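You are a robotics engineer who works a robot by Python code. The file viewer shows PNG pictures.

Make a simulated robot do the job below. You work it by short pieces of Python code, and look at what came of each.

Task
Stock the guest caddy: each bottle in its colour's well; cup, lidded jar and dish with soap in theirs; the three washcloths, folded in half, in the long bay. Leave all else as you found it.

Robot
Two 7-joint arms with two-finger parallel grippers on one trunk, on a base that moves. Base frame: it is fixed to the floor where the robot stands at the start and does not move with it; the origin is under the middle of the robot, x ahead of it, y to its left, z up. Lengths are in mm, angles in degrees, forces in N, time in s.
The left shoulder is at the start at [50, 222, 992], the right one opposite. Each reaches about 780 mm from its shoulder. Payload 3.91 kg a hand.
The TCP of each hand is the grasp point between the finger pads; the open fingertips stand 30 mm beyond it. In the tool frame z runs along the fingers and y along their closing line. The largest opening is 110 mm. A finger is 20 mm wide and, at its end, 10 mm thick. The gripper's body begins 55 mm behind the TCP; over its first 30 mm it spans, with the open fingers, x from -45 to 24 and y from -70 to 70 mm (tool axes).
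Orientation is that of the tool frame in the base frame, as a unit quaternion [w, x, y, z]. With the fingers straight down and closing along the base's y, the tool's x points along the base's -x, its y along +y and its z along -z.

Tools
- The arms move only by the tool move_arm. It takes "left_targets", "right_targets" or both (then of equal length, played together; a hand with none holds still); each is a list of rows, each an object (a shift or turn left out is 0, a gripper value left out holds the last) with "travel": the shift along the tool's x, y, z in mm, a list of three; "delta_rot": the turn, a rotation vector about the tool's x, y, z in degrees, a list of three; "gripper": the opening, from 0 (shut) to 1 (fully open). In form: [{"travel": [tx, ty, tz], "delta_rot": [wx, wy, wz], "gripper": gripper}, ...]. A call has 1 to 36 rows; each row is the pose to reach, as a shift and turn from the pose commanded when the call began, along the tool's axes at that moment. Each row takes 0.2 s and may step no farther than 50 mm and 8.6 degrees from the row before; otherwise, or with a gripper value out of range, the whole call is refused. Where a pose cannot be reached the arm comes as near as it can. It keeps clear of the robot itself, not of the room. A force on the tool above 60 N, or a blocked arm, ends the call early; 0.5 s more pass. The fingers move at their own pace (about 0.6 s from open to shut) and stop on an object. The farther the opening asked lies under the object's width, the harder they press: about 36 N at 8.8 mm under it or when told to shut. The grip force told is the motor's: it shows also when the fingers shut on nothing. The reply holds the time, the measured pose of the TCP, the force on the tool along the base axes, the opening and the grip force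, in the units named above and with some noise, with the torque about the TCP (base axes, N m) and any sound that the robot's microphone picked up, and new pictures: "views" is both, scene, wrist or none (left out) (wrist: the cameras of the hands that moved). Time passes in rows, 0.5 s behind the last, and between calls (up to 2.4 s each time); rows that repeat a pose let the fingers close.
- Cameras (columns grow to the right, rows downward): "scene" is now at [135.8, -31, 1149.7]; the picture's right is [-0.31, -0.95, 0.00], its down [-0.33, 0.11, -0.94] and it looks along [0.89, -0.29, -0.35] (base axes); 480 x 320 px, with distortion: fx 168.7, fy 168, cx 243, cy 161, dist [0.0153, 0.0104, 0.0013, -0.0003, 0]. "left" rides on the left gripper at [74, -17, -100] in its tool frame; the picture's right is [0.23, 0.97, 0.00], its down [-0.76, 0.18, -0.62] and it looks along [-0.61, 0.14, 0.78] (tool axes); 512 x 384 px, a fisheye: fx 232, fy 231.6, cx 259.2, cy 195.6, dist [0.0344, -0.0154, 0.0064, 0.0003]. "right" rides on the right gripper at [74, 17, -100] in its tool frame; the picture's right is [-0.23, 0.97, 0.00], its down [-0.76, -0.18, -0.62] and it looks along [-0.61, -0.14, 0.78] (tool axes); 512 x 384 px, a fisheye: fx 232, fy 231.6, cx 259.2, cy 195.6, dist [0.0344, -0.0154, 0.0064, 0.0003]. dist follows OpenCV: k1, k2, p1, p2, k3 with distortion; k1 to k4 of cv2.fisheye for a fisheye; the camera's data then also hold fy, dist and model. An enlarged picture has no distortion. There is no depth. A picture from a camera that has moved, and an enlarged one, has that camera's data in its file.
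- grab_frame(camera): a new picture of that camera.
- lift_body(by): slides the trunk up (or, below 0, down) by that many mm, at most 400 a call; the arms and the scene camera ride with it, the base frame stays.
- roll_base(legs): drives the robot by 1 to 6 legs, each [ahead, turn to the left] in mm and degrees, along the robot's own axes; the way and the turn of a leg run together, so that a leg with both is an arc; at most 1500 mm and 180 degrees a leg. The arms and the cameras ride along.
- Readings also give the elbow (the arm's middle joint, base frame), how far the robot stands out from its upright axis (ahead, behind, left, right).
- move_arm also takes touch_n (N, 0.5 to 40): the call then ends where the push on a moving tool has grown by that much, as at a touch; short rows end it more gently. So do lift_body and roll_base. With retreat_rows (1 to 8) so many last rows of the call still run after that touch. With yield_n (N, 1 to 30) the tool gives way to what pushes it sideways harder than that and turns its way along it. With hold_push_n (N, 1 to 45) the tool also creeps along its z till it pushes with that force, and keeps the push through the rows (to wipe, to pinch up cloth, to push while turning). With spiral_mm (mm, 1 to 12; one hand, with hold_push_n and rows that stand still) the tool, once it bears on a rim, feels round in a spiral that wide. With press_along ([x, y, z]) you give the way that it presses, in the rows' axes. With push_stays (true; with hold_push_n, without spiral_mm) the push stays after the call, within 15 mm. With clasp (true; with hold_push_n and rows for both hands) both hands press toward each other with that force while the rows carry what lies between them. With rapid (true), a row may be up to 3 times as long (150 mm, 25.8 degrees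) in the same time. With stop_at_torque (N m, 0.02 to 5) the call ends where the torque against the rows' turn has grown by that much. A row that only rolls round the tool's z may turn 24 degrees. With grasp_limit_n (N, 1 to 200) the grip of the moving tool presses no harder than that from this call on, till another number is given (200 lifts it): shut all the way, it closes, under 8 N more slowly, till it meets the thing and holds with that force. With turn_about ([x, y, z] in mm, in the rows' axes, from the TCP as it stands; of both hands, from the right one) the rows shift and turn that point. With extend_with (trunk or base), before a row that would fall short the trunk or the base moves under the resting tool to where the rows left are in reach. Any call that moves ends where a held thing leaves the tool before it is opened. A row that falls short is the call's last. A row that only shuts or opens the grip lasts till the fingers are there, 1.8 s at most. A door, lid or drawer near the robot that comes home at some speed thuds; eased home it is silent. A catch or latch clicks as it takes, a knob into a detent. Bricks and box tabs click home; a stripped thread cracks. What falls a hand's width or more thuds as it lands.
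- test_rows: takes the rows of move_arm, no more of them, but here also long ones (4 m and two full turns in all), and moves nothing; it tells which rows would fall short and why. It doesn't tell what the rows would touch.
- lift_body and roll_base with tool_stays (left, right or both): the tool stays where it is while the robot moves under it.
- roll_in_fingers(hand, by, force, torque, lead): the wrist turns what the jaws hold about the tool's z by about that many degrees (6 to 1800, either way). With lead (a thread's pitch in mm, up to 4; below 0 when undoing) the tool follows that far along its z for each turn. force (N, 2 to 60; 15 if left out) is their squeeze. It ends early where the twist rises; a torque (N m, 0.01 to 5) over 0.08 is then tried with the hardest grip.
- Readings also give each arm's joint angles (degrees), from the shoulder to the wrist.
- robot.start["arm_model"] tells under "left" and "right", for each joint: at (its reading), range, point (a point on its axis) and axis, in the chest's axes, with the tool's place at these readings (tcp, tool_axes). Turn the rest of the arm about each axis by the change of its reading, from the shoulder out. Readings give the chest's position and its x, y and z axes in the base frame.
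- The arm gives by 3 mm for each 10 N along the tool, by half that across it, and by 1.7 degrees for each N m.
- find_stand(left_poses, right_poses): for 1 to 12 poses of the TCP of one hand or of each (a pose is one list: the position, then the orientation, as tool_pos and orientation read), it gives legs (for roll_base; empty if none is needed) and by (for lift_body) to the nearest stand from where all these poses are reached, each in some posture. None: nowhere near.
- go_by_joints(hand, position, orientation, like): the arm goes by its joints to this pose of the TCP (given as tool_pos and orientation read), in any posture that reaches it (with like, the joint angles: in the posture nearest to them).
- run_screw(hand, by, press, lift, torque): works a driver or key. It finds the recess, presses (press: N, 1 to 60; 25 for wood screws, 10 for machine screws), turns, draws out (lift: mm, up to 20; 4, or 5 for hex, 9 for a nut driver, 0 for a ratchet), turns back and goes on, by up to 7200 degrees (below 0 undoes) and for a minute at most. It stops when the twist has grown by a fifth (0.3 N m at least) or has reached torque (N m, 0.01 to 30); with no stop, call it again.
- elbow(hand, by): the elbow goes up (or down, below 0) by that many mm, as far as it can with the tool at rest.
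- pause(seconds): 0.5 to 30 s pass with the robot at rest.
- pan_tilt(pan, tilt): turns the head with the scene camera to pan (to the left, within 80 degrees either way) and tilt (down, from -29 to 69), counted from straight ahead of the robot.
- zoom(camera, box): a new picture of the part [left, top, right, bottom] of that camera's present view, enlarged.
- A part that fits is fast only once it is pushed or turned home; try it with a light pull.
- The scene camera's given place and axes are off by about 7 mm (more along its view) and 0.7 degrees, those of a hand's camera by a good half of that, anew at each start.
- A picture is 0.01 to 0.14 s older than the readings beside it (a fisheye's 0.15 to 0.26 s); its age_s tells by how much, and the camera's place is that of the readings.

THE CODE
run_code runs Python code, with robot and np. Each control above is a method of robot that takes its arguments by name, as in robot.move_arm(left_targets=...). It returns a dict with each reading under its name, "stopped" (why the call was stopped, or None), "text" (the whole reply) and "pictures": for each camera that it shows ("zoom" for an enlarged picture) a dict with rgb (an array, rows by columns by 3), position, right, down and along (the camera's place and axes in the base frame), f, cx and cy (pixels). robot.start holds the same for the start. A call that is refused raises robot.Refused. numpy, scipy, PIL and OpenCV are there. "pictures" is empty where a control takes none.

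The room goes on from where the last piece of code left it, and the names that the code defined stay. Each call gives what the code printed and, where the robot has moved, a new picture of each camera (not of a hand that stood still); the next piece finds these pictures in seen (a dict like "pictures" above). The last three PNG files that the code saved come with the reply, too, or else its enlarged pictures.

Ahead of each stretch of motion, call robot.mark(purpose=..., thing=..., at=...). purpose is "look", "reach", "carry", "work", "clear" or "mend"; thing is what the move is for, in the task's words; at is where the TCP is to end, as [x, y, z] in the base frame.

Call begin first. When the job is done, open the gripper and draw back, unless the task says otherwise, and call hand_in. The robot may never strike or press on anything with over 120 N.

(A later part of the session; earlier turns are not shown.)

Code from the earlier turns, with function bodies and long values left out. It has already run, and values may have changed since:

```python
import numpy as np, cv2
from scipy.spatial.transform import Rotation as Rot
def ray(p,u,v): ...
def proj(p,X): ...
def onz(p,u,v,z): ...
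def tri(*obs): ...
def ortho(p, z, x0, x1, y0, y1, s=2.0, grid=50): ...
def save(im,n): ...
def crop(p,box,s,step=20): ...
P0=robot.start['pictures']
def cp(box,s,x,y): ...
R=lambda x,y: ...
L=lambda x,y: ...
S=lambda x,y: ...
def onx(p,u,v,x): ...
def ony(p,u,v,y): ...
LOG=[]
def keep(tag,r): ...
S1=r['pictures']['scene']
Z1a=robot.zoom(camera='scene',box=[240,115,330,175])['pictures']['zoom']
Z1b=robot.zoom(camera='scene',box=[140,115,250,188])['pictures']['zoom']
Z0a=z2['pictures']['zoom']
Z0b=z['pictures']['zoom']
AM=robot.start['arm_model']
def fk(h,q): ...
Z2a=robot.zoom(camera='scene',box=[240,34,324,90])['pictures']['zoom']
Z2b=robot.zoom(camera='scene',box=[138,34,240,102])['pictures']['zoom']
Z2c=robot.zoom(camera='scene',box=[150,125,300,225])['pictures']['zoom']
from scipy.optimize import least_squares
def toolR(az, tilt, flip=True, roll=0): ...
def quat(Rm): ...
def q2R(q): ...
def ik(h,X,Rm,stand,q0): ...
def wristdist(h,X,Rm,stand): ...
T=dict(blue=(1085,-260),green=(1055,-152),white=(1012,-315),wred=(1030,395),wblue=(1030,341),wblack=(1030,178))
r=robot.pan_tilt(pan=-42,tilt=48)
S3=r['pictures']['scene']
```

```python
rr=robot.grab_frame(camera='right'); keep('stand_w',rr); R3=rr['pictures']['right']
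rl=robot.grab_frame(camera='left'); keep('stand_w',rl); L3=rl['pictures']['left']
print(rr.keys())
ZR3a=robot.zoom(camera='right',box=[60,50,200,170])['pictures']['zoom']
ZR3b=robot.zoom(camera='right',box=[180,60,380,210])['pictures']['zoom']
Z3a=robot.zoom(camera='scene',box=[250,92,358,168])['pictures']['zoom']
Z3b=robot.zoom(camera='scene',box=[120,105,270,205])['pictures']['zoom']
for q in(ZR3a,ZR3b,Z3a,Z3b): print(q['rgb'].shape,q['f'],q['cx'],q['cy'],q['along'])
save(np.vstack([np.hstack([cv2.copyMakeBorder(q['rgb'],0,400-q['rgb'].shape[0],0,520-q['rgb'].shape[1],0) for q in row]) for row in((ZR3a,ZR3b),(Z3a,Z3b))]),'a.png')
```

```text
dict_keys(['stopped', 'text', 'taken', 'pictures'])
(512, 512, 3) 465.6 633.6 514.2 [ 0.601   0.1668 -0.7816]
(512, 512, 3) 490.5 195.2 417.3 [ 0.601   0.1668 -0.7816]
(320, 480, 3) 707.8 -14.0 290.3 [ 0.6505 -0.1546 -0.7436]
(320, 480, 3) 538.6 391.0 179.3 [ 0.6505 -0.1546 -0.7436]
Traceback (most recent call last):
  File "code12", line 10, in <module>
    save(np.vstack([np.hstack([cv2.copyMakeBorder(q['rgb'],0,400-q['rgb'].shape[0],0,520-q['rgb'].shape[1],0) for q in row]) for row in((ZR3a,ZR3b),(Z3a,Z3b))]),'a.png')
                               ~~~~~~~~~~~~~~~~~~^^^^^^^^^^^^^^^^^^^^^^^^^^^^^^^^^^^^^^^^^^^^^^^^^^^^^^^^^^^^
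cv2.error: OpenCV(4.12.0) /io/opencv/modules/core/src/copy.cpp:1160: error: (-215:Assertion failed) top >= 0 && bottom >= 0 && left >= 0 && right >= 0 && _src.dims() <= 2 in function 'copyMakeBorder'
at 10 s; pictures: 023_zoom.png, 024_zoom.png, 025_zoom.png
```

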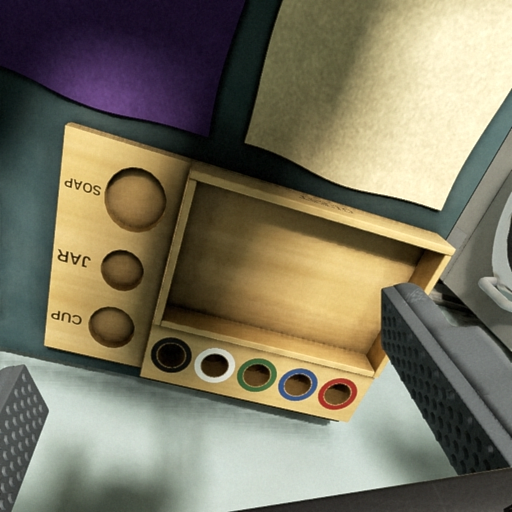

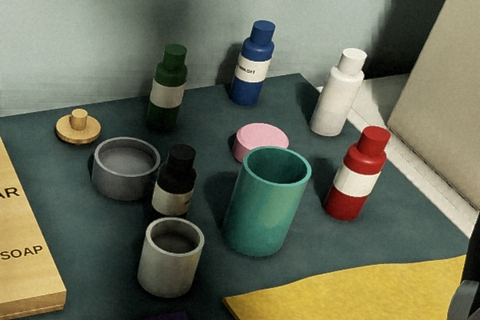

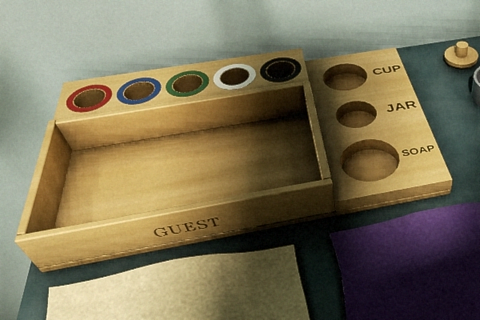

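```python
def full(p,s=2,step=40): return crop(p,(0,0,p['rgb'].shape[1],p['rgb'].shape[0]),s,step)
ZL3=robot.zoom(camera='left',box=[10,20,200,170])['pictures']['zoom']
save(full(ZR3a),'a.png'); save(full(ZR3b),'b.png'); save(full(ZL3),'c.png')
```

```text
at 10 s; pictures: a.png, b.png, c.png
```

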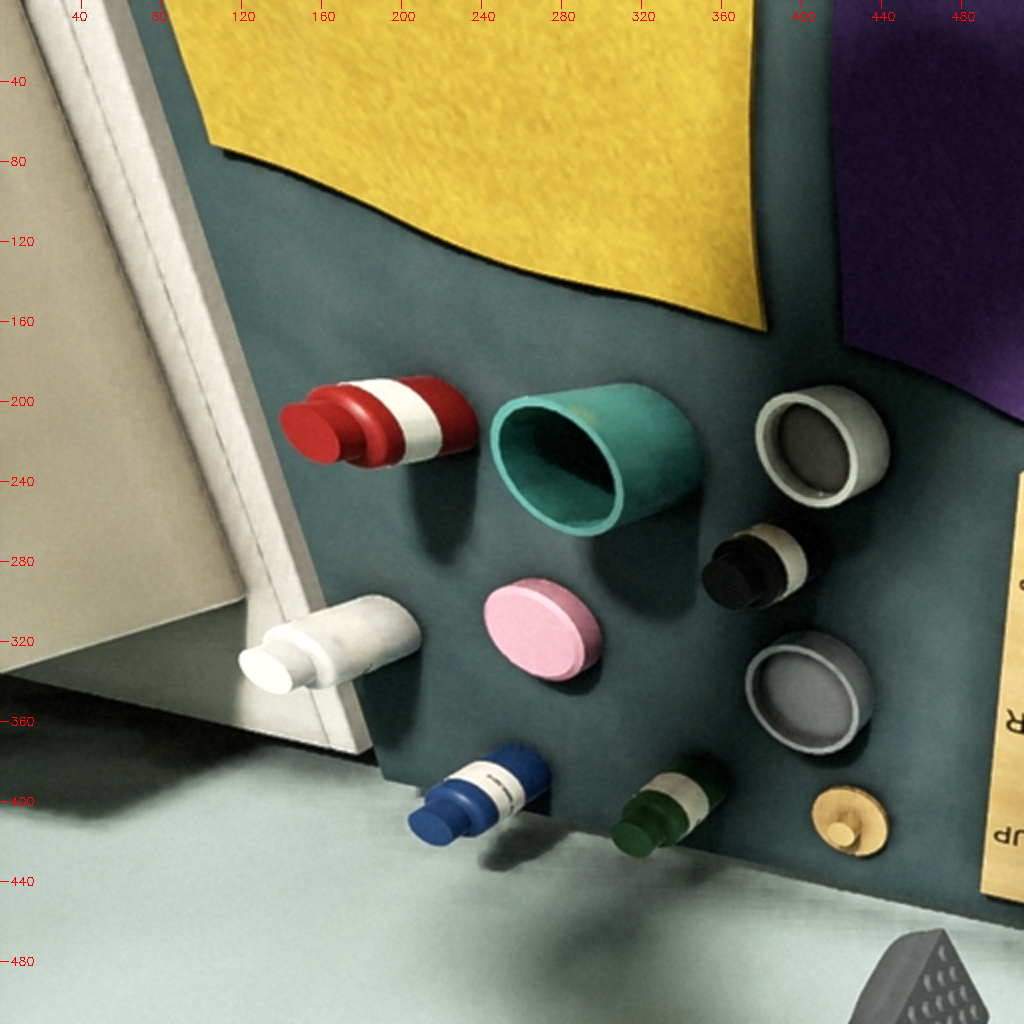

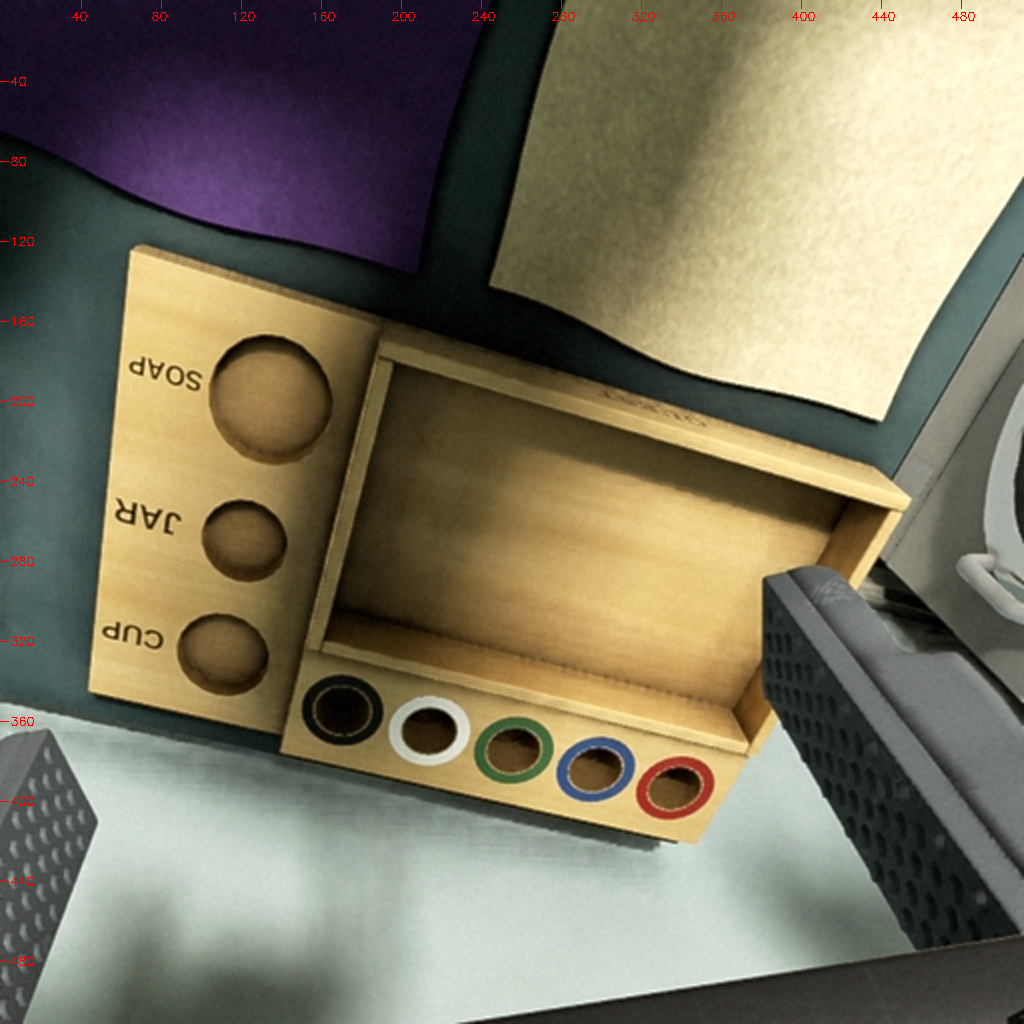

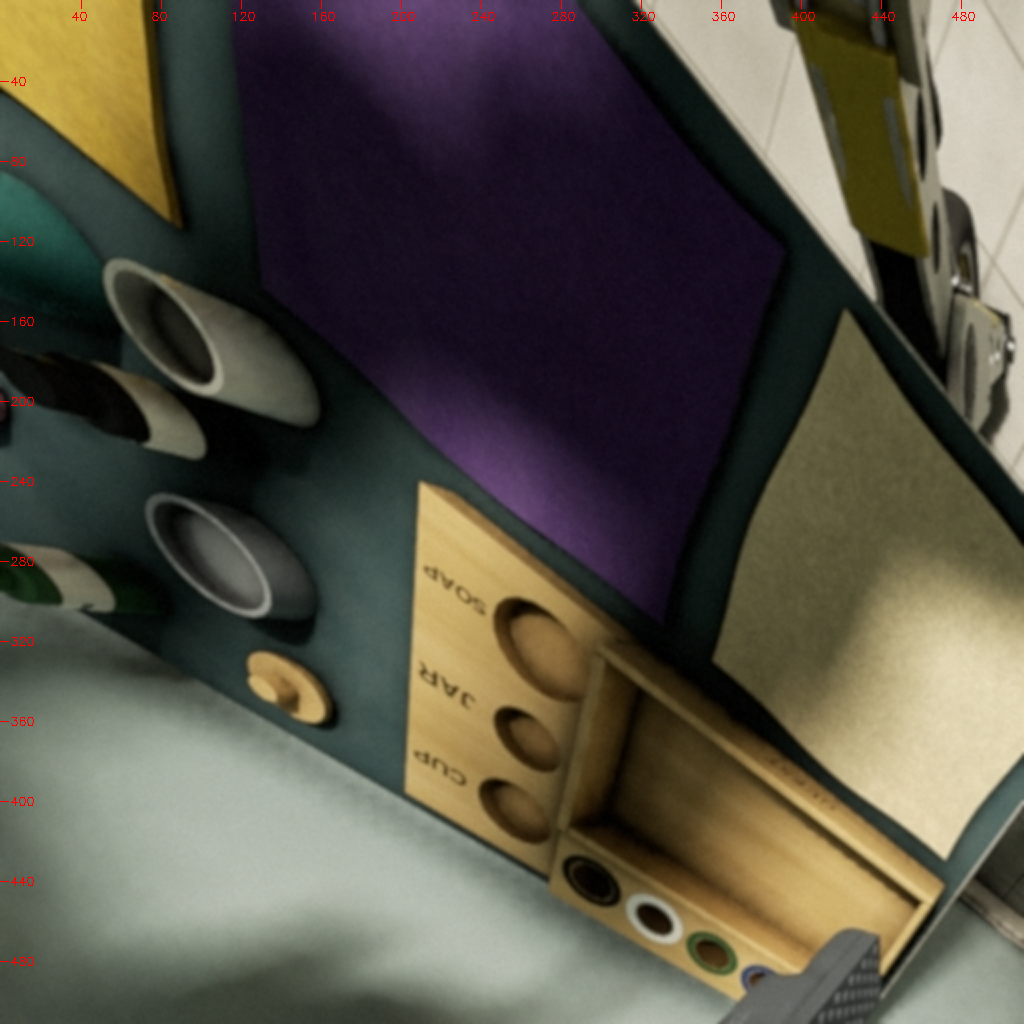

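```python
OBS=[]
def add(p,cam,stand,s,sig,**k):
    for n,(x,y) in k.items(): OBS.append((p,cam,stand,n,x/s-.5,y/s-.5,sig))
add(ZR3a,'right',1,2,1.0,red=(310,433),white=(266,670),blue=(432,826),green=(632,839),black=(727,586),cup=(557,465),jar=(805,448),dish=(803,697),knob=(841,833),soap=(535,634),yfl=(767,331),yfr=(211,144),pfr=(843,343),tfr=(385,779),brt=(981,892))
add(ZR3b,'right',1,2,.7,wsoap=(270.5,399),wjar=(244.5,540),wcup=(223.5,654),wblack=(342,709.5),wwhite=(429,731),wgreen=(513.5,750),wblue=(595.5,769),wred=(675,787.5),frt=(131,250),brt=(89,691),kbrt=(281,751),blt=(695,843),flt=(911,500),fwr=(380,338),cfr=(489,286),cfl=(882,421),pfl=(418,273))
add(ZL3,'left',1,2,1.0,jar=(163,326),dish=(209,556),knob=(263,686),wsoap=(545,649),wjar=(528,739),wcup=(515,810),wblack=(592,881),wwhite=(654,917),wgreen=(712,953),frt=(419,481),brt=(405,793),flt=(944,886),kbrt=(550,890),cfr=(712,659),cfl=(946,860),cnr=(846,309),pnl=(787,252),pfl=(664,624),pfr=(262,285),yfl=(181,227))
add(Z3a,'scene',1,1,1.0,green=(175,50),blue=(264,26),white=(354,54),red=(376,133),black=(182,152),cup=(277,167),jar=(174,236),dish=(127,157),knob=(79,113),soap=(262,137),yfl=(223,298),tfr=(299,73),frt=(66,290))
add(Z3b,'scene',1,1,1.0,wred=(89,98),wblue=(139,91),wgreen=(187,84),wwhite=(234,76),wblack=(280,69),wcup=(346,77),wjar=(357,114),wsoap=(370,160),frt=(452,179),brt=(396,47),kbrt=(302,47),blt=(63,83),flt=(15,238),fwr=(332,182),cfr=(294,245),cfl=(49,287),pfl=(330,233))
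add(Z2a,'scene',0,1,1.0,green=(188,54),blue=(308,42),white=(393,76),red=(353,145),black=(130,138),cup=(226,163),jar=(98,224),knob=(77,127),soap=(274,170),yfl=(143,306),yfr=(437,305))
add(Z2b,'scene',0,1,1.0,wred=(112,102),wblue=(163,101),wgreen=(215,101),wwhite=(266,100),wblack=(318,100),wcup=(392,121),wjar=(387,155),wsoap=(381,195),flt=(11,197),frt=(461,221),brt=(464,101),cfr=(278,259),cfl=(39,258),pfl=(316,255))
add(Z1a,'scene',0,1,1.2,green=(155,38),blue=(249,30),white=(317,55),red=(292,106),black=(111,100),cup=(190,119),jar=(87,164),knob=(69,87),soap=(229,121),yfl=(127,225),yfr=(376,226))
add(Z1b,'scene',0,1,1.2,wred=(147,71),wblue=(188,70),wgreen=(229,70),wwhite=(270,70),wblack=(311,69),wcup=(369,84),wjar=(365,110),wsoap=(358,141),flt=(52,143),brt=(428,70),cfr=(268,191),cfl=(66,190),pfl=(302,188))
add(Z0a,'scene',0,1,1.2,green=(228,72),blue=(321,61),white=(390,70),red=(372,100),black=(182,112),cup=(269,120),jar=(162,175),knob=(141,133),soap=(318,141),yfl=(215,234))
add(Z0b,'scene',0,1,1.2,wred=(175,110),wblue=(216,106),wgreen=(259,103),wwhite=(298,100),wblack=(336,96),wcup=(389,105),wjar=(384,119),wsoap=(376,135),flt=(48,162),brt=(440,94),cfr=(289,181),pnl=(253,283),cnr=(201,297))
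for n,obs in dict(tnr=(R(62,307),L(47,90),S(1168,271)),ynr=(R(120,324),L(64,109),S(1132,263)),ynl=(R(561,249),None,S(872,306)),pnl=(R(972,170),L(721,231),None),cnr=(R(1018,152),L(779,237),None),cfr=(R(918,430),None,None),flt=(R(1144,427),None,None)).items():
    for cam,o in zip(('right','left','scene'),obs):
        if o: OBS.append((o[0],cam,0,n,o[1],o[2],.6))
CAL={c:np.zeros(6) for c in('scene','left','right')}
def cal(p,cam,c=None,off=None):
    c=CAL[cam] if c is None else c
    A=np.stack([p['right'],p['down'],p['along']],1); q=dict(p)
    pos=np.array(p['position'])+A@c[:3]; A=A@Rot.from_rotvec(np.radians(c[3:])).as_matrix()
    if off is not None:
        Rz=Rot.from_rotvec(np.radians([off[3],off[4],off[2]])).as_matrix(); pos=Rz@pos+[off[0],off[1],0]; A=Rz@A
    q['position']=pos; q['right'],q['down'],q['along']=A.T; return q
def BA(OBS,free_off=.3,verbose=True):
    names=sorted({o[3] for o in OBS}); X0=np.array([tri(*[(o[0],o[4],o[5]) for o in OBS if o[3]==n])[0] for n in names])
    groups={}
    for o in OBS: groups.setdefault(id(o[0]),[]).append(o)
    cams=['scene','left','right']
    def f(x):
        C={c:x[6*i:6*i+6] for i,c in enumerate(cams)}; off=x[18:23]; X=x[23:].reshape(-1,3); res=[]
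        for g in groups.values():
            q=cal(g[0][0],g[0][1],C[g[0][1]],off if g[0][2]==0 else None)
            uv=proj(q,X[[names.index(o[3]) for o in g]])
            res.append(((uv-np.array([o[4:6] for o in g]))/np.array([o[6] for o in g])[:,None]).ravel())
        res+= [C['scene']/[5,5,7,.5,.5,.5],C['left']/[3,3,4,.3,.3,.3],C['right']/[3,3,4,.3,.3,.3],off/(np.array([3,3,.3,.1,.1])*free_off)]
        return np.concatenate(res)
    s=least_squares(f,np.r_[np.zeros(23),X0.ravel()],loss='soft_l1',f_scale=1.5)
    cov=np.linalg.inv(s.jac.T@s.jac); sd=np.sqrt(np.diag(cov))
    for i,c in enumerate(cams): CAL[c]=s.x[6*i:6*i+6]; print(c,CAL[c].round(2),sd[6*i:6*i+6].round(2))
    print('off',s.x[18:23].round(2),'rms',np.sqrt(np.mean(s.fun**2)))
    PT={n:s.x[23+3*i:26+3*i] for i,n in enumerate(names)}
    if verbose:
        for i,n in enumerate(names): print(n,PT[n].round(1),sd[23+3*i:26+3*i].round(1))
    return PT
PT=BA(OBS,3,False)
PT=BA(OBS,.3)
```

```text
scene [ 3.29  1.38 -8.11  0.15 -0.53  0.44] [1.79 1.62 0.78 0.15 0.11 0.05]
left [ 1.54  0.01  1.42  0.07  0.   -0.31] [1.78 1.87 2.12 0.18 0.17 0.13]
right [-2.31 -0.91 -5.63  0.25  0.25  0.12] [1.84 1.82 1.21 0.19 0.13 0.09]
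off [ 1.56  2.34 -0.05  0.13 -0.06] rms 0.753923938265611
scene [ 3.68  2.06 -7.91  0.28 -0.53  0.44] [1.76 1.44 0.75 0.08 0.1  0.05]
left [ 1.69  0.7   1.7   0.06 -0.06 -0.32] [1.8  1.75 2.11 0.18 0.15 0.12]
right [-2.7  -0.53 -5.8   0.19  0.19  0.12] [1.79 1.67 1.2  0.17 0.11 0.08]
off [ 0.09  0.05 -0.04  0.01 -0.  ] rms 0.7589536655736779
black [915.6 -89.1 949. ] [1.5 1.8 1.8]
blt [1091.1  446.9  907. ] [3.3 2.6 3.5]
blue [1092.6 -258.2  948.6] [2.2 2.1 2. ]
brt [1094.6   30.6  886. ] [2.  1.9 2.1]
cfl [817.6 432.8 869.9] [1.3 1.7 2.1]
cfr [813.1 203.5 868.3] [1.3 1.6 1.9]
cnr [581.  209.4 867.7] [1.2 1.5 1.8]
cup [ 884.4 -160.5  943.7] [1.5 1.8 1.8]
dish [987.1 -76.4 893.9] [2.1 2.2 2.5]
flt [842.1 444.7 916.4] [1.4 1.7 2. ]
frt [842.8  29.9 887.2] [1.2 1.7 2. ]
fwr [841.9 154.7 917.2] [1.4 1.7 2.7]
green [1071.2 -150.9  948.6] [2.1 1.9 2. ]
jar [854.6 -63.5 914.2] [1.3 1.8 1.8]
kbrt [1092.   156.6  908. ] [2.7 1.9 3.1]
knob [1070.7  -56.5  891.5] [2.  1.9 2. ]
pfl [817.2 167.  869.6] [1.2 1.7 2. ]
pfr [814.  -62.3 868.4] [1.4 2.4 3. ]
pnl [586.9 173.2 867.5] [1.2 1.5 1.7]
red [ 898.4 -258.4  949.5] [1.5 2.  1.8]
soap [ 995.4 -225.1  885.3] [2.1 2.1 2.1]
tfr [1128.4 -349.1  860.7] [4.2 4.1 4. ]
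tnr [ 573.3 -348.7  860.3] [2.7 2.6 2.9]
wblack [1051.7  187.3  908. ] [1.9 1.8 2.1]
wblue [1050.3  355.2  909.1] [2.2 1.9 2.3]
wcup [1044.3  108.9  888. ] [1.9 1.8 2.1]
wgreen [1051.6  299.4  907.9] [2.  1.8 2.1]
white [1019.6 -315.4  949. ] [2.  2.1 1.9]
wjar [969.8 108.6 887.5] [1.6 1.8 2. ]
wred [1050.6  411.   908.8] [2.2 2.  2.3]
wsoap [890.8 108.7 887.7] [1.3 1.7 2. ]
wwhite [1051.8  243.4  908.3] [2.  1.8 2.1]
yfl [820.  -99.1 867.4] [1.3 1.8 1.9]
yfr [ 814.9 -328.2  868.4] [1.6 2.  2. ]
ynl [587.4 -93.  868.1] [3.7 2.1 3.5]
ynr [ 581.6 -319.2  870.7] [2.5 2.4 2.8]
at 10 s; pictures: none, as the robot has not moved
```

```python
from scipy.ndimage import map_coordinates, gaussian_filter
def circ(c,r,n=72):
    a=np.linspace(0,2*np.pi,n,endpoint=False); return np.stack([c[0]+r*np.cos(a),c[1]+r*np.sin(a),np.full(n,c[2])],1)
def radial(p,c,rmax=35):
    g=gaussian_filter(p['rgb'].astype(float),(.6,.6,0)); rs=np.arange(3,rmax,.25); prof=[]
    for r_ in rs:
        uv=proj(p,circ(c,r_)); prof.append([map_coordinates(g[...,k],[uv[:,1],uv[:,0]],order=1) for k in range(3)])
    d=np.linalg.norm(np.diff(np.array(prof),axis=0),axis=1); e=np.median(d,axis=1)
    pk=[i for i in range(1,len(e)-1) if e[i]>e[i-1] and e[i]>=e[i+1] and e[i]>.3*e.max()]
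    return [(float(2*rs[i]+.25),round(float(e[i]),1)) for i in pk]
for n in('wred','wblue','wgreen','wwhite','wblack','wcup','wjar','wsoap'):
    print(n,radial(cal(ZR3b,'right'),PT[n],40),radial(cal(Z3b,'scene'),PT[n],40))
for n in('red','blue','white','cup','jar','dish','soap','knob'):
    print(n,radial(cal(ZR3a,'right'),PT[n]),radial(cal(Z3a,'scene'),PT[n]))
def draw(p,curves,s=2,box=None,col=(255,0,255)):
    box=box or (0,0,p['rgb'].shape[1],p['rgb'].shape[0]); im=crop(p,box,s,0)
    for c in curves:
        uv=(proj(p,c)-box[:2]+.5)*s-.5
        for u,v in uv:
            if abs(u)<5000 and abs(v)<5000: cv2.circle(im,(int(round(u*16)),int(round(v*16))),12,col,-1,cv2.LINE_AA,4)
    return im
TZ=864
def at(n,z): return [PT[n][0],PT[n][1],z]
cs=[]
for n in('red','blue','white','green','black'): cs+=[circ(at(n,949),9,24),circ(at(n,930),14.5,30),circ(at(n,TZ),14.5,30)]
cs+=[circ(PT['cup'],24,40),circ(at('cup',TZ),24,40),circ(PT['jar'],20,40),circ(at('jar',TZ),20,40),circ(PT['dish'],27,40),circ(at('dish',TZ),27,40),circ(PT['soap'],19,40),circ(at('soap',TZ),20,40),circ(PT['knob'],6,20),circ(at('knob',TZ+12),20,40)]
save(draw(cal(Z3a,'scene'),cs,2.5),'a.png'); save(draw(cal(Z2a,'scene'),cs,2.5),'b.png')
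```

```text
wred [(31.75, 8.2), (32.75, 8.3), (37.25, 4.8), (49.75, 14.3), (50.75, 13.4)] [(32.75, 5.7), (37.75, 5.5), (50.75, 15.1)]
wblue [(32.25, 9.8), (38.25, 5.6), (39.25, 5.4), (48.75, 14.5), (52.25, 13.7)] [(32.75, 5.9), (33.75, 6.0), (35.25, 6.1), (36.75, 6.7), (50.75, 14.9)]
wgreen [(32.25, 8.7), (33.25, 8.4), (35.75, 4.5), (38.75, 4.2), (39.75, 4.2), (49.25, 12.7), (50.25, 12.8), (51.25, 13.2)] [(33.25, 6.0), (37.25, 4.9), (38.25, 4.9), (51.25, 14.0)]
wwhite [(33.75, 22.4), (50.75, 9.9)] [(34.75, 18.2), (51.25, 8.9)]
wblack [(32.75, 5.7), (35.75, 4.6), (36.75, 4.7), (37.75, 4.9), (51.25, 11.9)] [(32.25, 4.4), (38.75, 3.6), (50.75, 11.3)]
wcup [(55.25, 9.3)] [(55.75, 8.3)]
wjar [(47.75, 13.1)] [(48.75, 9.0)]
wsoap [(48.25, 2.4), (52.75, 3.5), (54.75, 3.4), (57.75, 2.5), (59.25, 2.6), (62.75, 6.2), (66.25, 3.0)] [(64.75, 7.2)]
red [(22.25, 10.1)] [(21.75, 10.3)]
blue [(25.25, 8.5)] [(24.25, 10.6)]
white [(22.25, 8.4), (23.25, 6.5)] [(21.75, 9.1), (23.25, 8.3)]
cup [(44.25, 6.9), (45.75, 8.5), (51.25, 10.6), (56.25, 5.8)] [(46.75, 14.5), (47.75, 14.1), (54.25, 10.7)]
jar [(37.75, 15.6), (39.75, 10.8), (40.75, 12.5), (42.75, 13.6), (45.25, 11.5), (47.25, 15.9)] [(39.75, 22.2), (46.25, 19.6)]
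dish [(53.25, 6.5), (58.75, 12.0), (63.75, 5.0), (64.75, 6.2)] [(55.75, 10.2), (62.25, 13.2)]
soap [(45.75, 14.6), (52.75, 6.8)] [(43.75, 8.4), (44.75, 8.8), (45.75, 8.9), (46.75, 10.0)]
knob [(15.25, 6.9), (27.75, 5.1)] [(15.75, 16.4)]
at 10 s; pictures: a.png, b.png
```

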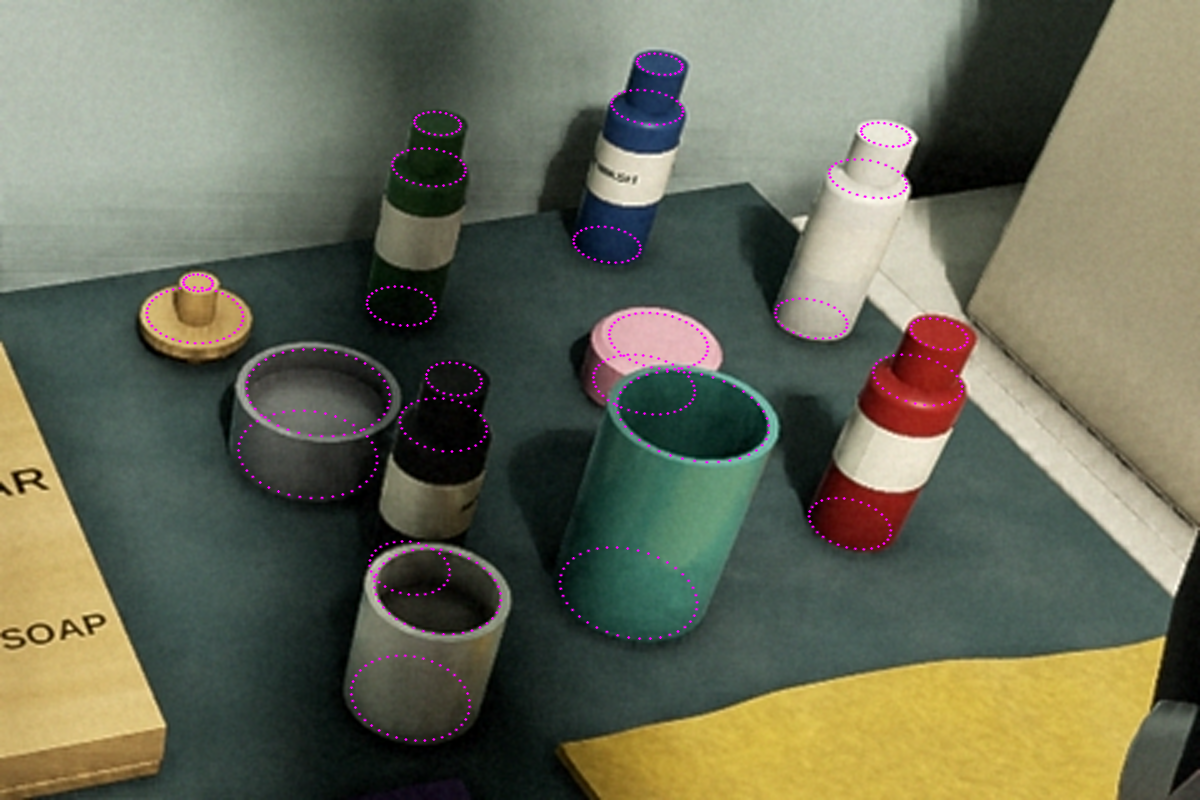

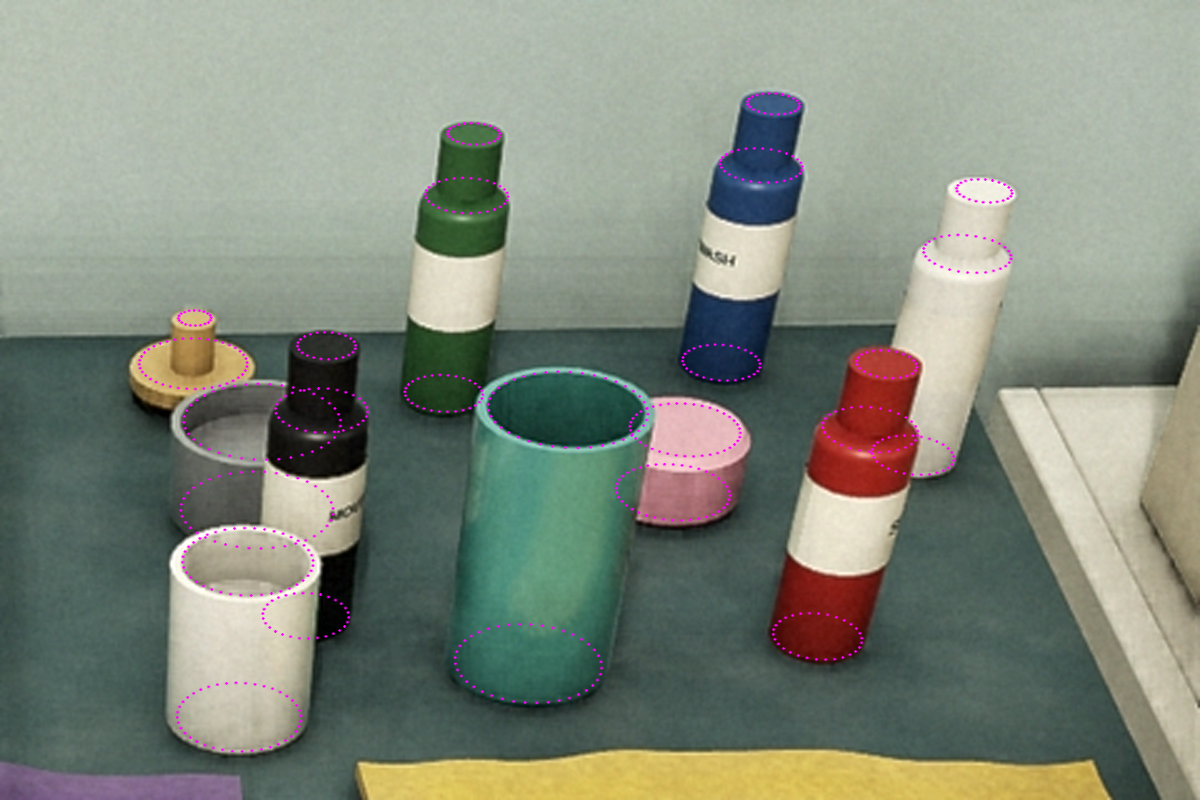

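```python
from scipy.spatial.transform import Slerp
print('rail R',tri((cal(P0['scene'],'scene'),213,77),(cal(S1,'scene'),280,57),(cal(R3,'right'),45,254)))
print('rail mount R',tri((cal(P0['scene'],'scene'),212,80),(cal(R3,'right'),45,271)))
ST={'r':r}
def upd(r_):
    ST['r']=r_; return r_
def pose(h):
    r_=ST['r']; return np.array(r_[h+'_tool_pos'],float), q2R(r_[h+'_orientation'])
def dense(h,wps,N=400):
    # wps: list of (pos,R,opening mm or None); returns dense poses along polyline
    p0,R0=pose(h); Ps=[p0]+[np.array(w[0],float) for w in wps]; Rs=[R0]+[w[1] for w in wps]
    g=[ST.get('g'+h,ST['r'][h+'_opening'])]
    for w in wps: g.append(g[-1] if len(w)<3 or w[2] is None else w[2])
    return np.array(Ps),Rot.from_matrix(np.array(Rs)),np.array(g,float)
def plan(W,v=40,w=7.5,blend=.6,ease=(1.5,2.0),hold=0):
    # W: {hand: waypoints}, same count per hand; v: mm per row (scalar or per segment)
    D={h:dense(h,W[h]) for h in W}; n=len(next(iter(W.values()))); vs=np.broadcast_to(v,(n,))
    dur=np.full(n,1e-3)
    for Ps,Rs,g in D.values():
        dur=np.maximum(dur,np.maximum(np.linalg.norm(np.diff(Ps,axis=0),axis=1)/vs,np.degrees((Rs[:-1].inv()*Rs[1:]).magnitude())/w))
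    T=np.r_[0,np.cumsum(dur)]; tot=T[-1]
    a,b=ease
    if (a+b)/2>tot: k=tot/((a+b)/2); a*=k; b*=k
    N=int(np.ceil(tot+(a+b)/2-1e-6)); tt=np.linspace(0,tot+(a+b)/2,N*50+1)
    vel=np.minimum(1,np.minimum(tt/max(a,1e-6),(tt[-1]-tt)/max(b,1e-6))); s=np.cumsum(vel); s=(s-s[0])/(s[-1]-s[0])*tot; s=s[50::50]
    out={}; poses={}
    for h,(Ps,Rs,g) in D.items():
        sl=Slerp(T,Rs); R0=Rs[0].as_matrix(); rows=[]; pp=[]
        for si in s:
            bw=min(blend,si,tot-si); ss=np.clip(si+np.linspace(-bw,bw,9),0,tot)
            P=np.array([np.interp(ss,T,Ps[:,k]).mean() for k in range(3)]); Rr=sl(ss).mean().as_matrix()
            row={'travel':[float(x) for x in R0.T@(P-Ps[0])],'delta_rot':[float(x) for x in np.degrees(Rot.from_matrix(R0.T@Rr).as_rotvec())]}
            if np.ptp(g)>0: row['gripper']=float(np.clip(np.interp(si,T,g)/110,0,1))
            rows.append(row); pp.append((P,Rr))
        rows+= [dict(rows[-1]) for _ in range(hold)]
        out[h+'_targets']=rows; poses[h]=(pp,g[-1],np.ptp(g)>0)
    return out,poses
def brief(r_,hs):
    for h in hs: print(h,'t',r_['time_s'],'pos',r_[h+'_tool_pos'],'F',r_[h+'_wrist_force'],'open',r_[h+'_opening'],'grip',r_[h+'_grip_force'],'q',r_[h+'_joint angles'],'elb',r_[h+'_elbow'],'chest',r_['chest position'][2])
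    if r_['stopped']: print('STOPPED',r_['stopped'])
    for l in r_['text'].split('\n'):
        if not l.startswith(('time_s','left_','right_','trunk travel','robot x','stands out','chest ','head pan')) and l.strip(): print('  >',l)
def go(W,v=40,w=7.5,blend=.6,ease=(1.5,2.0),hold=0,**kw):
    out,poses=plan(W,v,w,blend,ease,hold); r_=upd(robot.move_arm(**out,**kw))
    for h in W:
        if poses[h][2]: ST['g'+h]=poses[h][1]
        P,Rr=pose(h); print(h,len(out[h+'_targets']),'rows; off',(P-W[h][-1][0]).round(1),np.degrees(Rot.from_matrix(Rr@W[h][-1][1].T).as_rotvec()).round(2))
    brief(r_,W); return r_
def grip(n=1,**k):
    kw={a:b for a,b in k.items() if a not in('left','right')}; hs=[h for h in('left','right') if h in k]
    r_=upd(robot.move_arm(**{h+'_targets':[{'gripper':k[h]/110}]*n for h in hs},**kw))
    for h in hs: ST['g'+h]=k[h]
    brief(r_,hs); return r_
def tcp(C,Rm,d=18): return np.array(C,float)-d*Rm[:,2]
TILT=35
Rg=toolR(-33,TILT); Cred=np.array([PT['red'][0],PT['red'][1],947.])
pre=tcp(Cred+[-10,7,50],Rg)
p0,R0=pose('right')
W={'right':[(p0+(pre-p0)*[.33,.36,.27],toolR(127,0)@np.eye(3),95),(p0+(pre-p0)*[.66,.72,.57],Rot.from_euler('z',-33,degrees=True).as_matrix()@toolR(0,15,roll=-80),70),(pre,Rg,50)]}
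out,poses=plan(W,w=8.0); print(len(out['right_targets']))
print(robot.test_rows(**out)['text'])
st=(373.1,177.3,28.7,1192); q=np.array(ST['r']['right_joint angles'])
for P,Rr in poses['right'][0]:
    q,e,pts=ik('right',P,Rr,st,q); print(P.round(),q.round(),round(e,1),pts[3].round())
```

```text
rail R (array([1108.86199646, -180.90828064, 1265.06799112]), [0.9, 6.4, 5.5])
rail mount R (array([1160.4796761 , -188.64679314, 1264.59768481]), [11.6, 11.6])
33
right hand would fall short: row 24 (row 24: joint 6, 7 at its end (1 is at the shoulder); short by 9.0 mm and 184.0 degrees; another posture of the arm reaches the last pose; with extend_with the robot looks for a place from which the rows are in reach)
[ 816.  149. 1324.] [ -23.  141.   56.   85.  -43.  108. -139.] 0.0 [ 699.  -94. 1411.]
[ 818.  137. 1316.] [ -21.  139.   53.   88.  -43.  107. -133.] 0.0 [ 696. -106. 1408.]
[ 820.  123. 1308.] [ -20.  137.   51.   90.  -44.  106. -126.] 0.0 [ 693. -119. 1403.]
[ 822.  109. 1300.] [ -18.  135.   48.   93.  -45.  106. -119.] 0.0 [ 690. -131. 1399.]
[ 824.   95. 1292.] [ -16.  133.   45.   95.  -45.  105. -113.] 0.0 [ 686. -142. 1393.]
[ 826.   81. 1284.] [ -14.  131.   43.   96.  -46.  105. -106.] 0.0 [ 682. -154. 1387.]
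[ 828.   68. 1275.] [-11. 129.  40.  98. -48. 104. -99.] 0.0 [ 679. -164. 1381.]
[ 830.   54. 1267.] [ -9. 127.  37. 100. -49. 104. -93.] 0.0 [ 675. -175. 1374.]
[ 833.   40. 1259.] [ -7. 124.  34. 101. -50. 104. -86.] 0.0 [ 672. -185. 1366.]
[ 835.   26. 1251.] [ -5. 122.  31. 102. -52. 104. -80.] 0.0 [ 669. -195. 1358.]
[ 837.   12. 1243.] [ -2. 120.  28. 103. -54. 105. -73.] 0.0 [ 665. -205. 1348.]
[ 839.   -2. 1234.] [  2. 117.  25. 105. -57. 105. -66.] 0.0 [ 661. -216. 1336.]
[ 841.  -15. 1225.] [  6. 114.  22. 107. -60. 105. -59.] 0.0 [ 658. -227. 1321.]
[ 843.  -29. 1216.] [ 10. 111.  18. 109. -64. 106. -52.] 0.0 [ 656. -237. 1304.]
[ 845.  -43. 1206.] [ 16. 107.  14. 111. -68. 108. -45.] 0.0 [ 655. -245. 1284.]
[ 847.  -57. 1197.] [ 23. 102.   9. 112. -73. 111. -38.] 0.0 [ 657. -252. 1259.]
[ 849.  -71. 1188.] [ 35. 103.  -5. 113. -75. 109. -33.] 0.0 [ 644. -259. 1257.]
[ 851.  -85. 1179.] [ 41. 107. -16. 114. -76. 104. -29.] 0.0 [ 625. -264. 1268.]
[ 853.  -99. 1170.] [ 45. 111. -22. 115. -77. 100. -24.] 0.0 [ 609. -267. 1275.]
[ 855. -113. 1161.] [ 46. 114. -28. 116. -78.  96. -18.] 0.0 [ 597. -269. 1281.]
[ 857. -127. 1152.] [ 48. 116. -32. 116. -80.  93. -13.] 0.0 [ 586. -270. 1286.]
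[ 859. -139. 1141.] [ 49. 118. -37. 117. -81.  89.  -7.] 0.0 [ 575. -271. 1289.]
[ 861. -150. 1128.] [ 51. 121. -42. 118. -83.  84.  -1.] 0.0 [ 563. -272. 1291.]
[ 863. -161. 1115.] [ 52. 123. -47. 119. -86.  79.   6.] 0.0 [ 553. -273. 1293.]
[ 865. -171. 1102.] [ 54. 124. -52. 120. -88.  74.  13.] 0.0 [ 545. -273. 1293.]
[ 867. -182. 1089.] [ 54. 125. -56. 121. -92.  69.  21.] 0.0 [ 538. -274. 1293.]
[ 869. -193. 1076.] [ 55. 126. -61. 121. -95.  65.  29.] 0.0 [ 534. -274. 1292.]
[ 871. -203. 1063.] [  56.  126.  -65.  122. -100.   62.   38.] 0.0 [ 531. -275. 1290.]
[ 874. -214. 1050.] [  56.  126.  -68.  122. -104.   59.   47.] 0.0 [ 531. -276. 1287.]
[ 876. -225. 1037.] [  57.  126.  -72.  121. -109.   57.   57.] 0.0 [ 531. -278. 1283.]
[ 878. -235. 1024.] [  58.  125.  -76.  121. -115.   55.   66.] 0.0 [ 533. -279. 1277.]
[ 879. -243. 1015.] [  59.  124.  -79.  120. -118.   54.   74.] 0.0 [ 535. -281. 1272.]
[ 880. -246. 1012.] [  60.  124.  -80.  120. -120.   54.   76.] 0.0 [ 536. -281. 1270.]
at 10 s; pictures: scene
```

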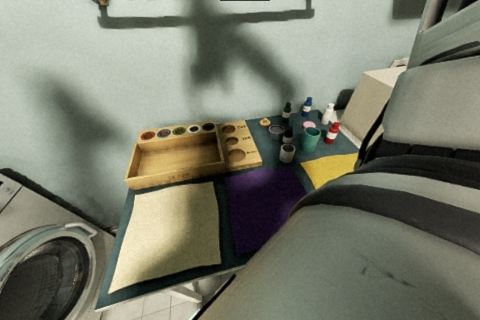

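```python
_plan=plan
def plan(*a,**k):
    out,poses=_plan(*a,**k)
    for rows in out.values():
        prev=np.zeros(3)
        for row in rows:
            v=np.array(row['delta_rot']); n=np.linalg.norm(v)
            if n>90:
                alt=v*(n-360)/n
                if np.linalg.norm(alt-prev)<np.linalg.norm(v-prev): v=alt
            row['delta_rot']=[float(x) for x in v]; prev=v
    return out,poses
out,poses=plan(W,w=8.0); print(np.round([r_['delta_rot'] for r_ in out['right_targets']])[18:])
t=robot.test_rows(**out); print(t)
print(robot.find_stand(right_poses=[list(tcp([1051,411,953],toolR(36,35)))+quat(toolR(36,35)),list(tcp([1092,-258,947],toolR(-20,35)))+quat(toolR(-20,35))]))
```

```text
[[ -5. -14. 142.]
 [ -6. -17. 149.]
 [ -6. -19. 157.]
 [ -9. -21. 164.]
 [-13. -23. 171.]
 [-18. -25. 178.]
 [-23. -27. 184.]
 [-28. -29. 191.]
 [-34. -31. 197.]
 [-40. -33. 203.]
 [-47. -35. 209.]
 [-54. -37. 214.]
 [-62. -40. 219.]
 [-68. -42. 223.]
 [-70. -42. 224.]]
{'stopped': None, 'text': 'every row is in reach', 'every row is in reach': '', 'pictures': {}}
{'stopped': None, 'text': 'legs: [[0.0, -90.0], [75.0, 0.0], [0.0, 120.0]]\nby: -200.0', 'legs': [[0.0, -90.0], [75.0, 0.0], [0.0, 120.0]], 'by': -200.0, 'pictures': {}}
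at 10 s; pictures: scene
```

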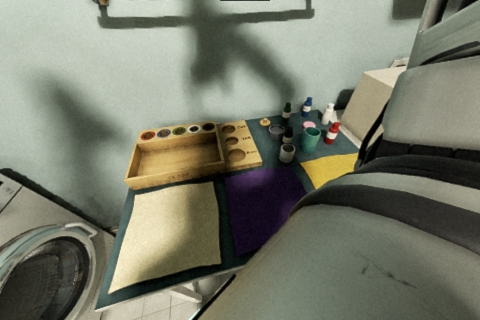

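```python
def rowsfor(h,ps):
    p0,R0=pose(h); rows=[]; prev=np.zeros(3)
    for P,Rr in ps:
        v=np.degrees(Rot.from_matrix(R0.T@Rr).as_rotvec()); n=np.linalg.norm(v)
        if n>1:
            alt=v*(n-360)/n
            if np.linalg.norm(alt-prev)<np.linalg.norm(v-prev): v=alt
        prev=v; rows.append({'travel':[float(x) for x in R0.T@(P-p0)],'delta_rot':[float(x) for x in v]})
    return rows
base=[(w_[0],w_[1]) for w_ in W['right']]
q0=q.copy()
for n,C,az in[('red',[898,-258,947],-33),('blue',[1092,-258,947],-20),('blue',[1092,-258,947],-10),('green',[1071,-151,947],-12),('white',[1020,-315,947],-30),('black',[916,-89,947],-10),('wred',[1051,411,953],36),('wblue',[1051,355,953],32),('wblack',[1051,187,953],18)]:
    Rr=toolR(az,35); P=tcp(C,Rr)
    qq,e,pts=ik('right',P,Rr,st,q0)
    print(n,qq.round(),round(e,1),round(wristdist('right',P,Rr,st)),robot.test_rows(right_targets=rowsfor('right',base+[(P+[0,0,80],Rr),(P,Rr)]))['text'], '|',robot.find_stand(right_poses=[list(P)+quat(Rr)])['text'].replace('\n',' '))
```

```text
red [  59.  118.  -88.  115. -128.   49.   82.] 0.0 347 every row is in reach | legs: [] by: 0.0
blue [  64.   86.  -77.   66. -107.   48.   38.] 0.0 514 every row is in reach | legs: [[0.0, 63.4], [-167.7, 0.0], [0.0, -63.4]] by: 0.0
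blue [ 62.  88. -76.  64. -97.  43.  21.] 0.0 518 every row is in reach | legs: [[0.0, 63.4], [-167.7, 0.0], [0.0, -63.4]] by: 0.0
green [  64.   87.  -77.   86. -118.   52.   51.] 0.0 457 every row is in reach | legs: [] by: 0.0
white [  59.  100.  -81.   79. -109.   45.   52.] 0.0 478 every row is in reach | legs: [] by: -100.0
black [  59.  105.  -81.  128. -134.   58.   81.] 0.0 294 every row is in reach | legs: [] by: 0.0
wred [  80.   15.  -84.   49. -117.   56.   33.] 0.0 550 every row is in reach | legs: [[0.0, -90.0], [-75.0, 0.0], [0.0, 120.0]] by: 0.0
wblue [  80.   26.  -85.   64. -121.   58.   42.] 0.0 517 every row is in reach | legs: [[0.0, -90.0], [-75.0, 0.0], [0.0, 105.0]] by: 0.0
wblack [  76.   53.  -83.   90. -126.   63.   55.] 0.0 443 every row is in reach | legs: [] by: 0.0
at 10 s; pictures: scene
```

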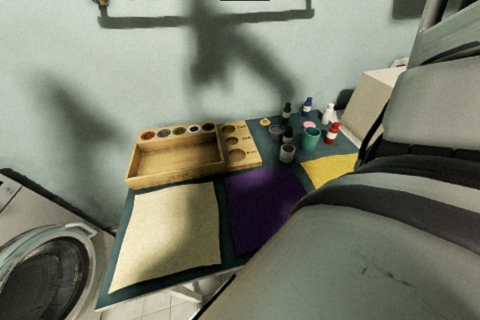

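```python
robot.mark(purpose='reach',thing='red bottle',at=[float(x) for x in tcp(Cred,Rg)])
r=go(W,w=8.0)
def snap(cam,tag):
    p=robot.grab_frame(camera=cam)['pictures'][cam]; LOG.append((tag,cam,p,{k:v for k,v in ST['r'].items() if k not in('pictures','text')})); return p
def zm(cam,box): return robot.zoom(camera=cam,box=[int(b) for b in box])['pictures']['zoom']
R4=snap('right','pre_red')
cs=[]
for n in('red','blue','white','green','black'): cs+=[circ(at(n,949),11,24)]
cs+=[circ(PT['cup'],26,40),circ(PT['jar'],22.5,40),circ(PT['dish'],30,40),circ(PT['soap'],23,40),circ(PT['knob'],7.5,20)]
save(draw(cal(R4,'right'),cs,2.4),'a.png')
```

```text
right 33 rows; off [-1.  -0.7  0.4] [ 0.01  0.13 -0.16]
right t 17.8 pos [878.7, -246.5, 1012.1] F [1.1, 1.5, 0.2] open 52.1 grip 0.0 q [51.2, 125.3, -76.0, 119.9, -118.6, 49.8, 78.9] elb [543.0, -273.0, 1294.0] chest 1192.1
  > right joints allow a turn about the tool's z of: [100.0, -330.0]
at 18 s; pictures: scene, right, a.png
```

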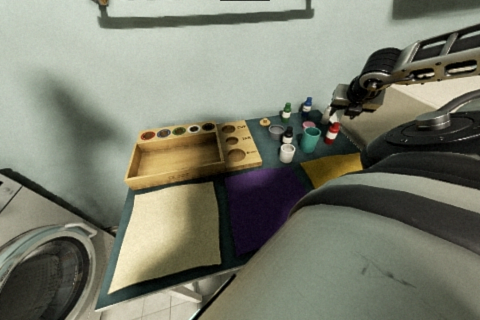

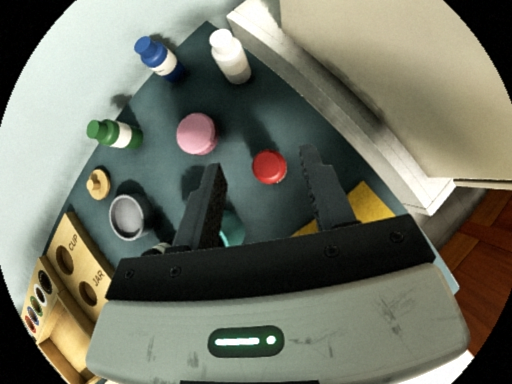

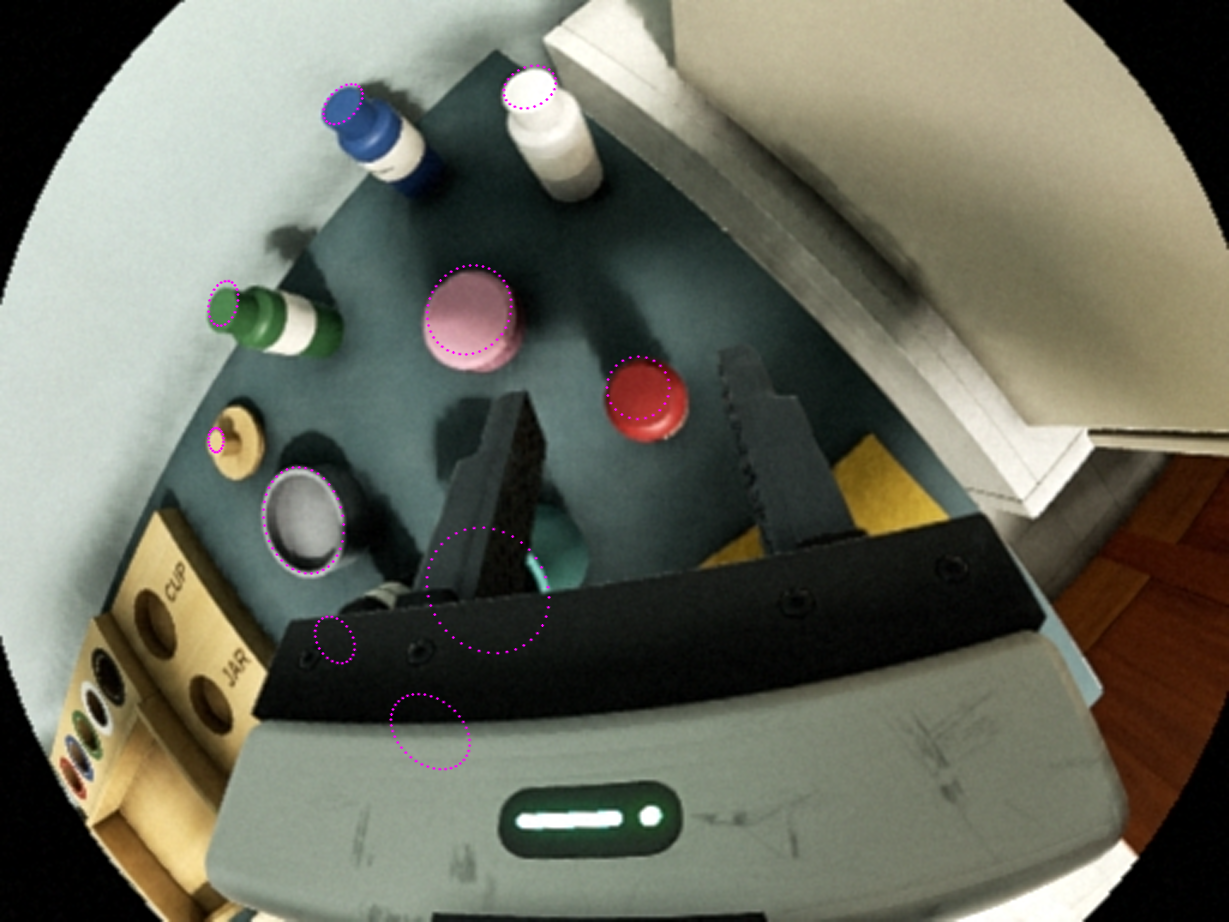

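```python
ZR4a=zm('right',[125,15,295,195]); ZR4b=zm('right',[70,105,170,250]); ZR4c=zm('right',[18,205,118,345]); ZR4d=zm('right',[190,130,350,220])
Z4=zm('scene',[300,60,420,160])
save(full(ZR4a),'a.png'); save(np.hstack([full(ZR4b,1.5),full(ZR4c,1.5)]),'b.png'); save(full(Z4),'c.png')
```

```text
at 18 s; pictures: a.png, b.png, c.png
```

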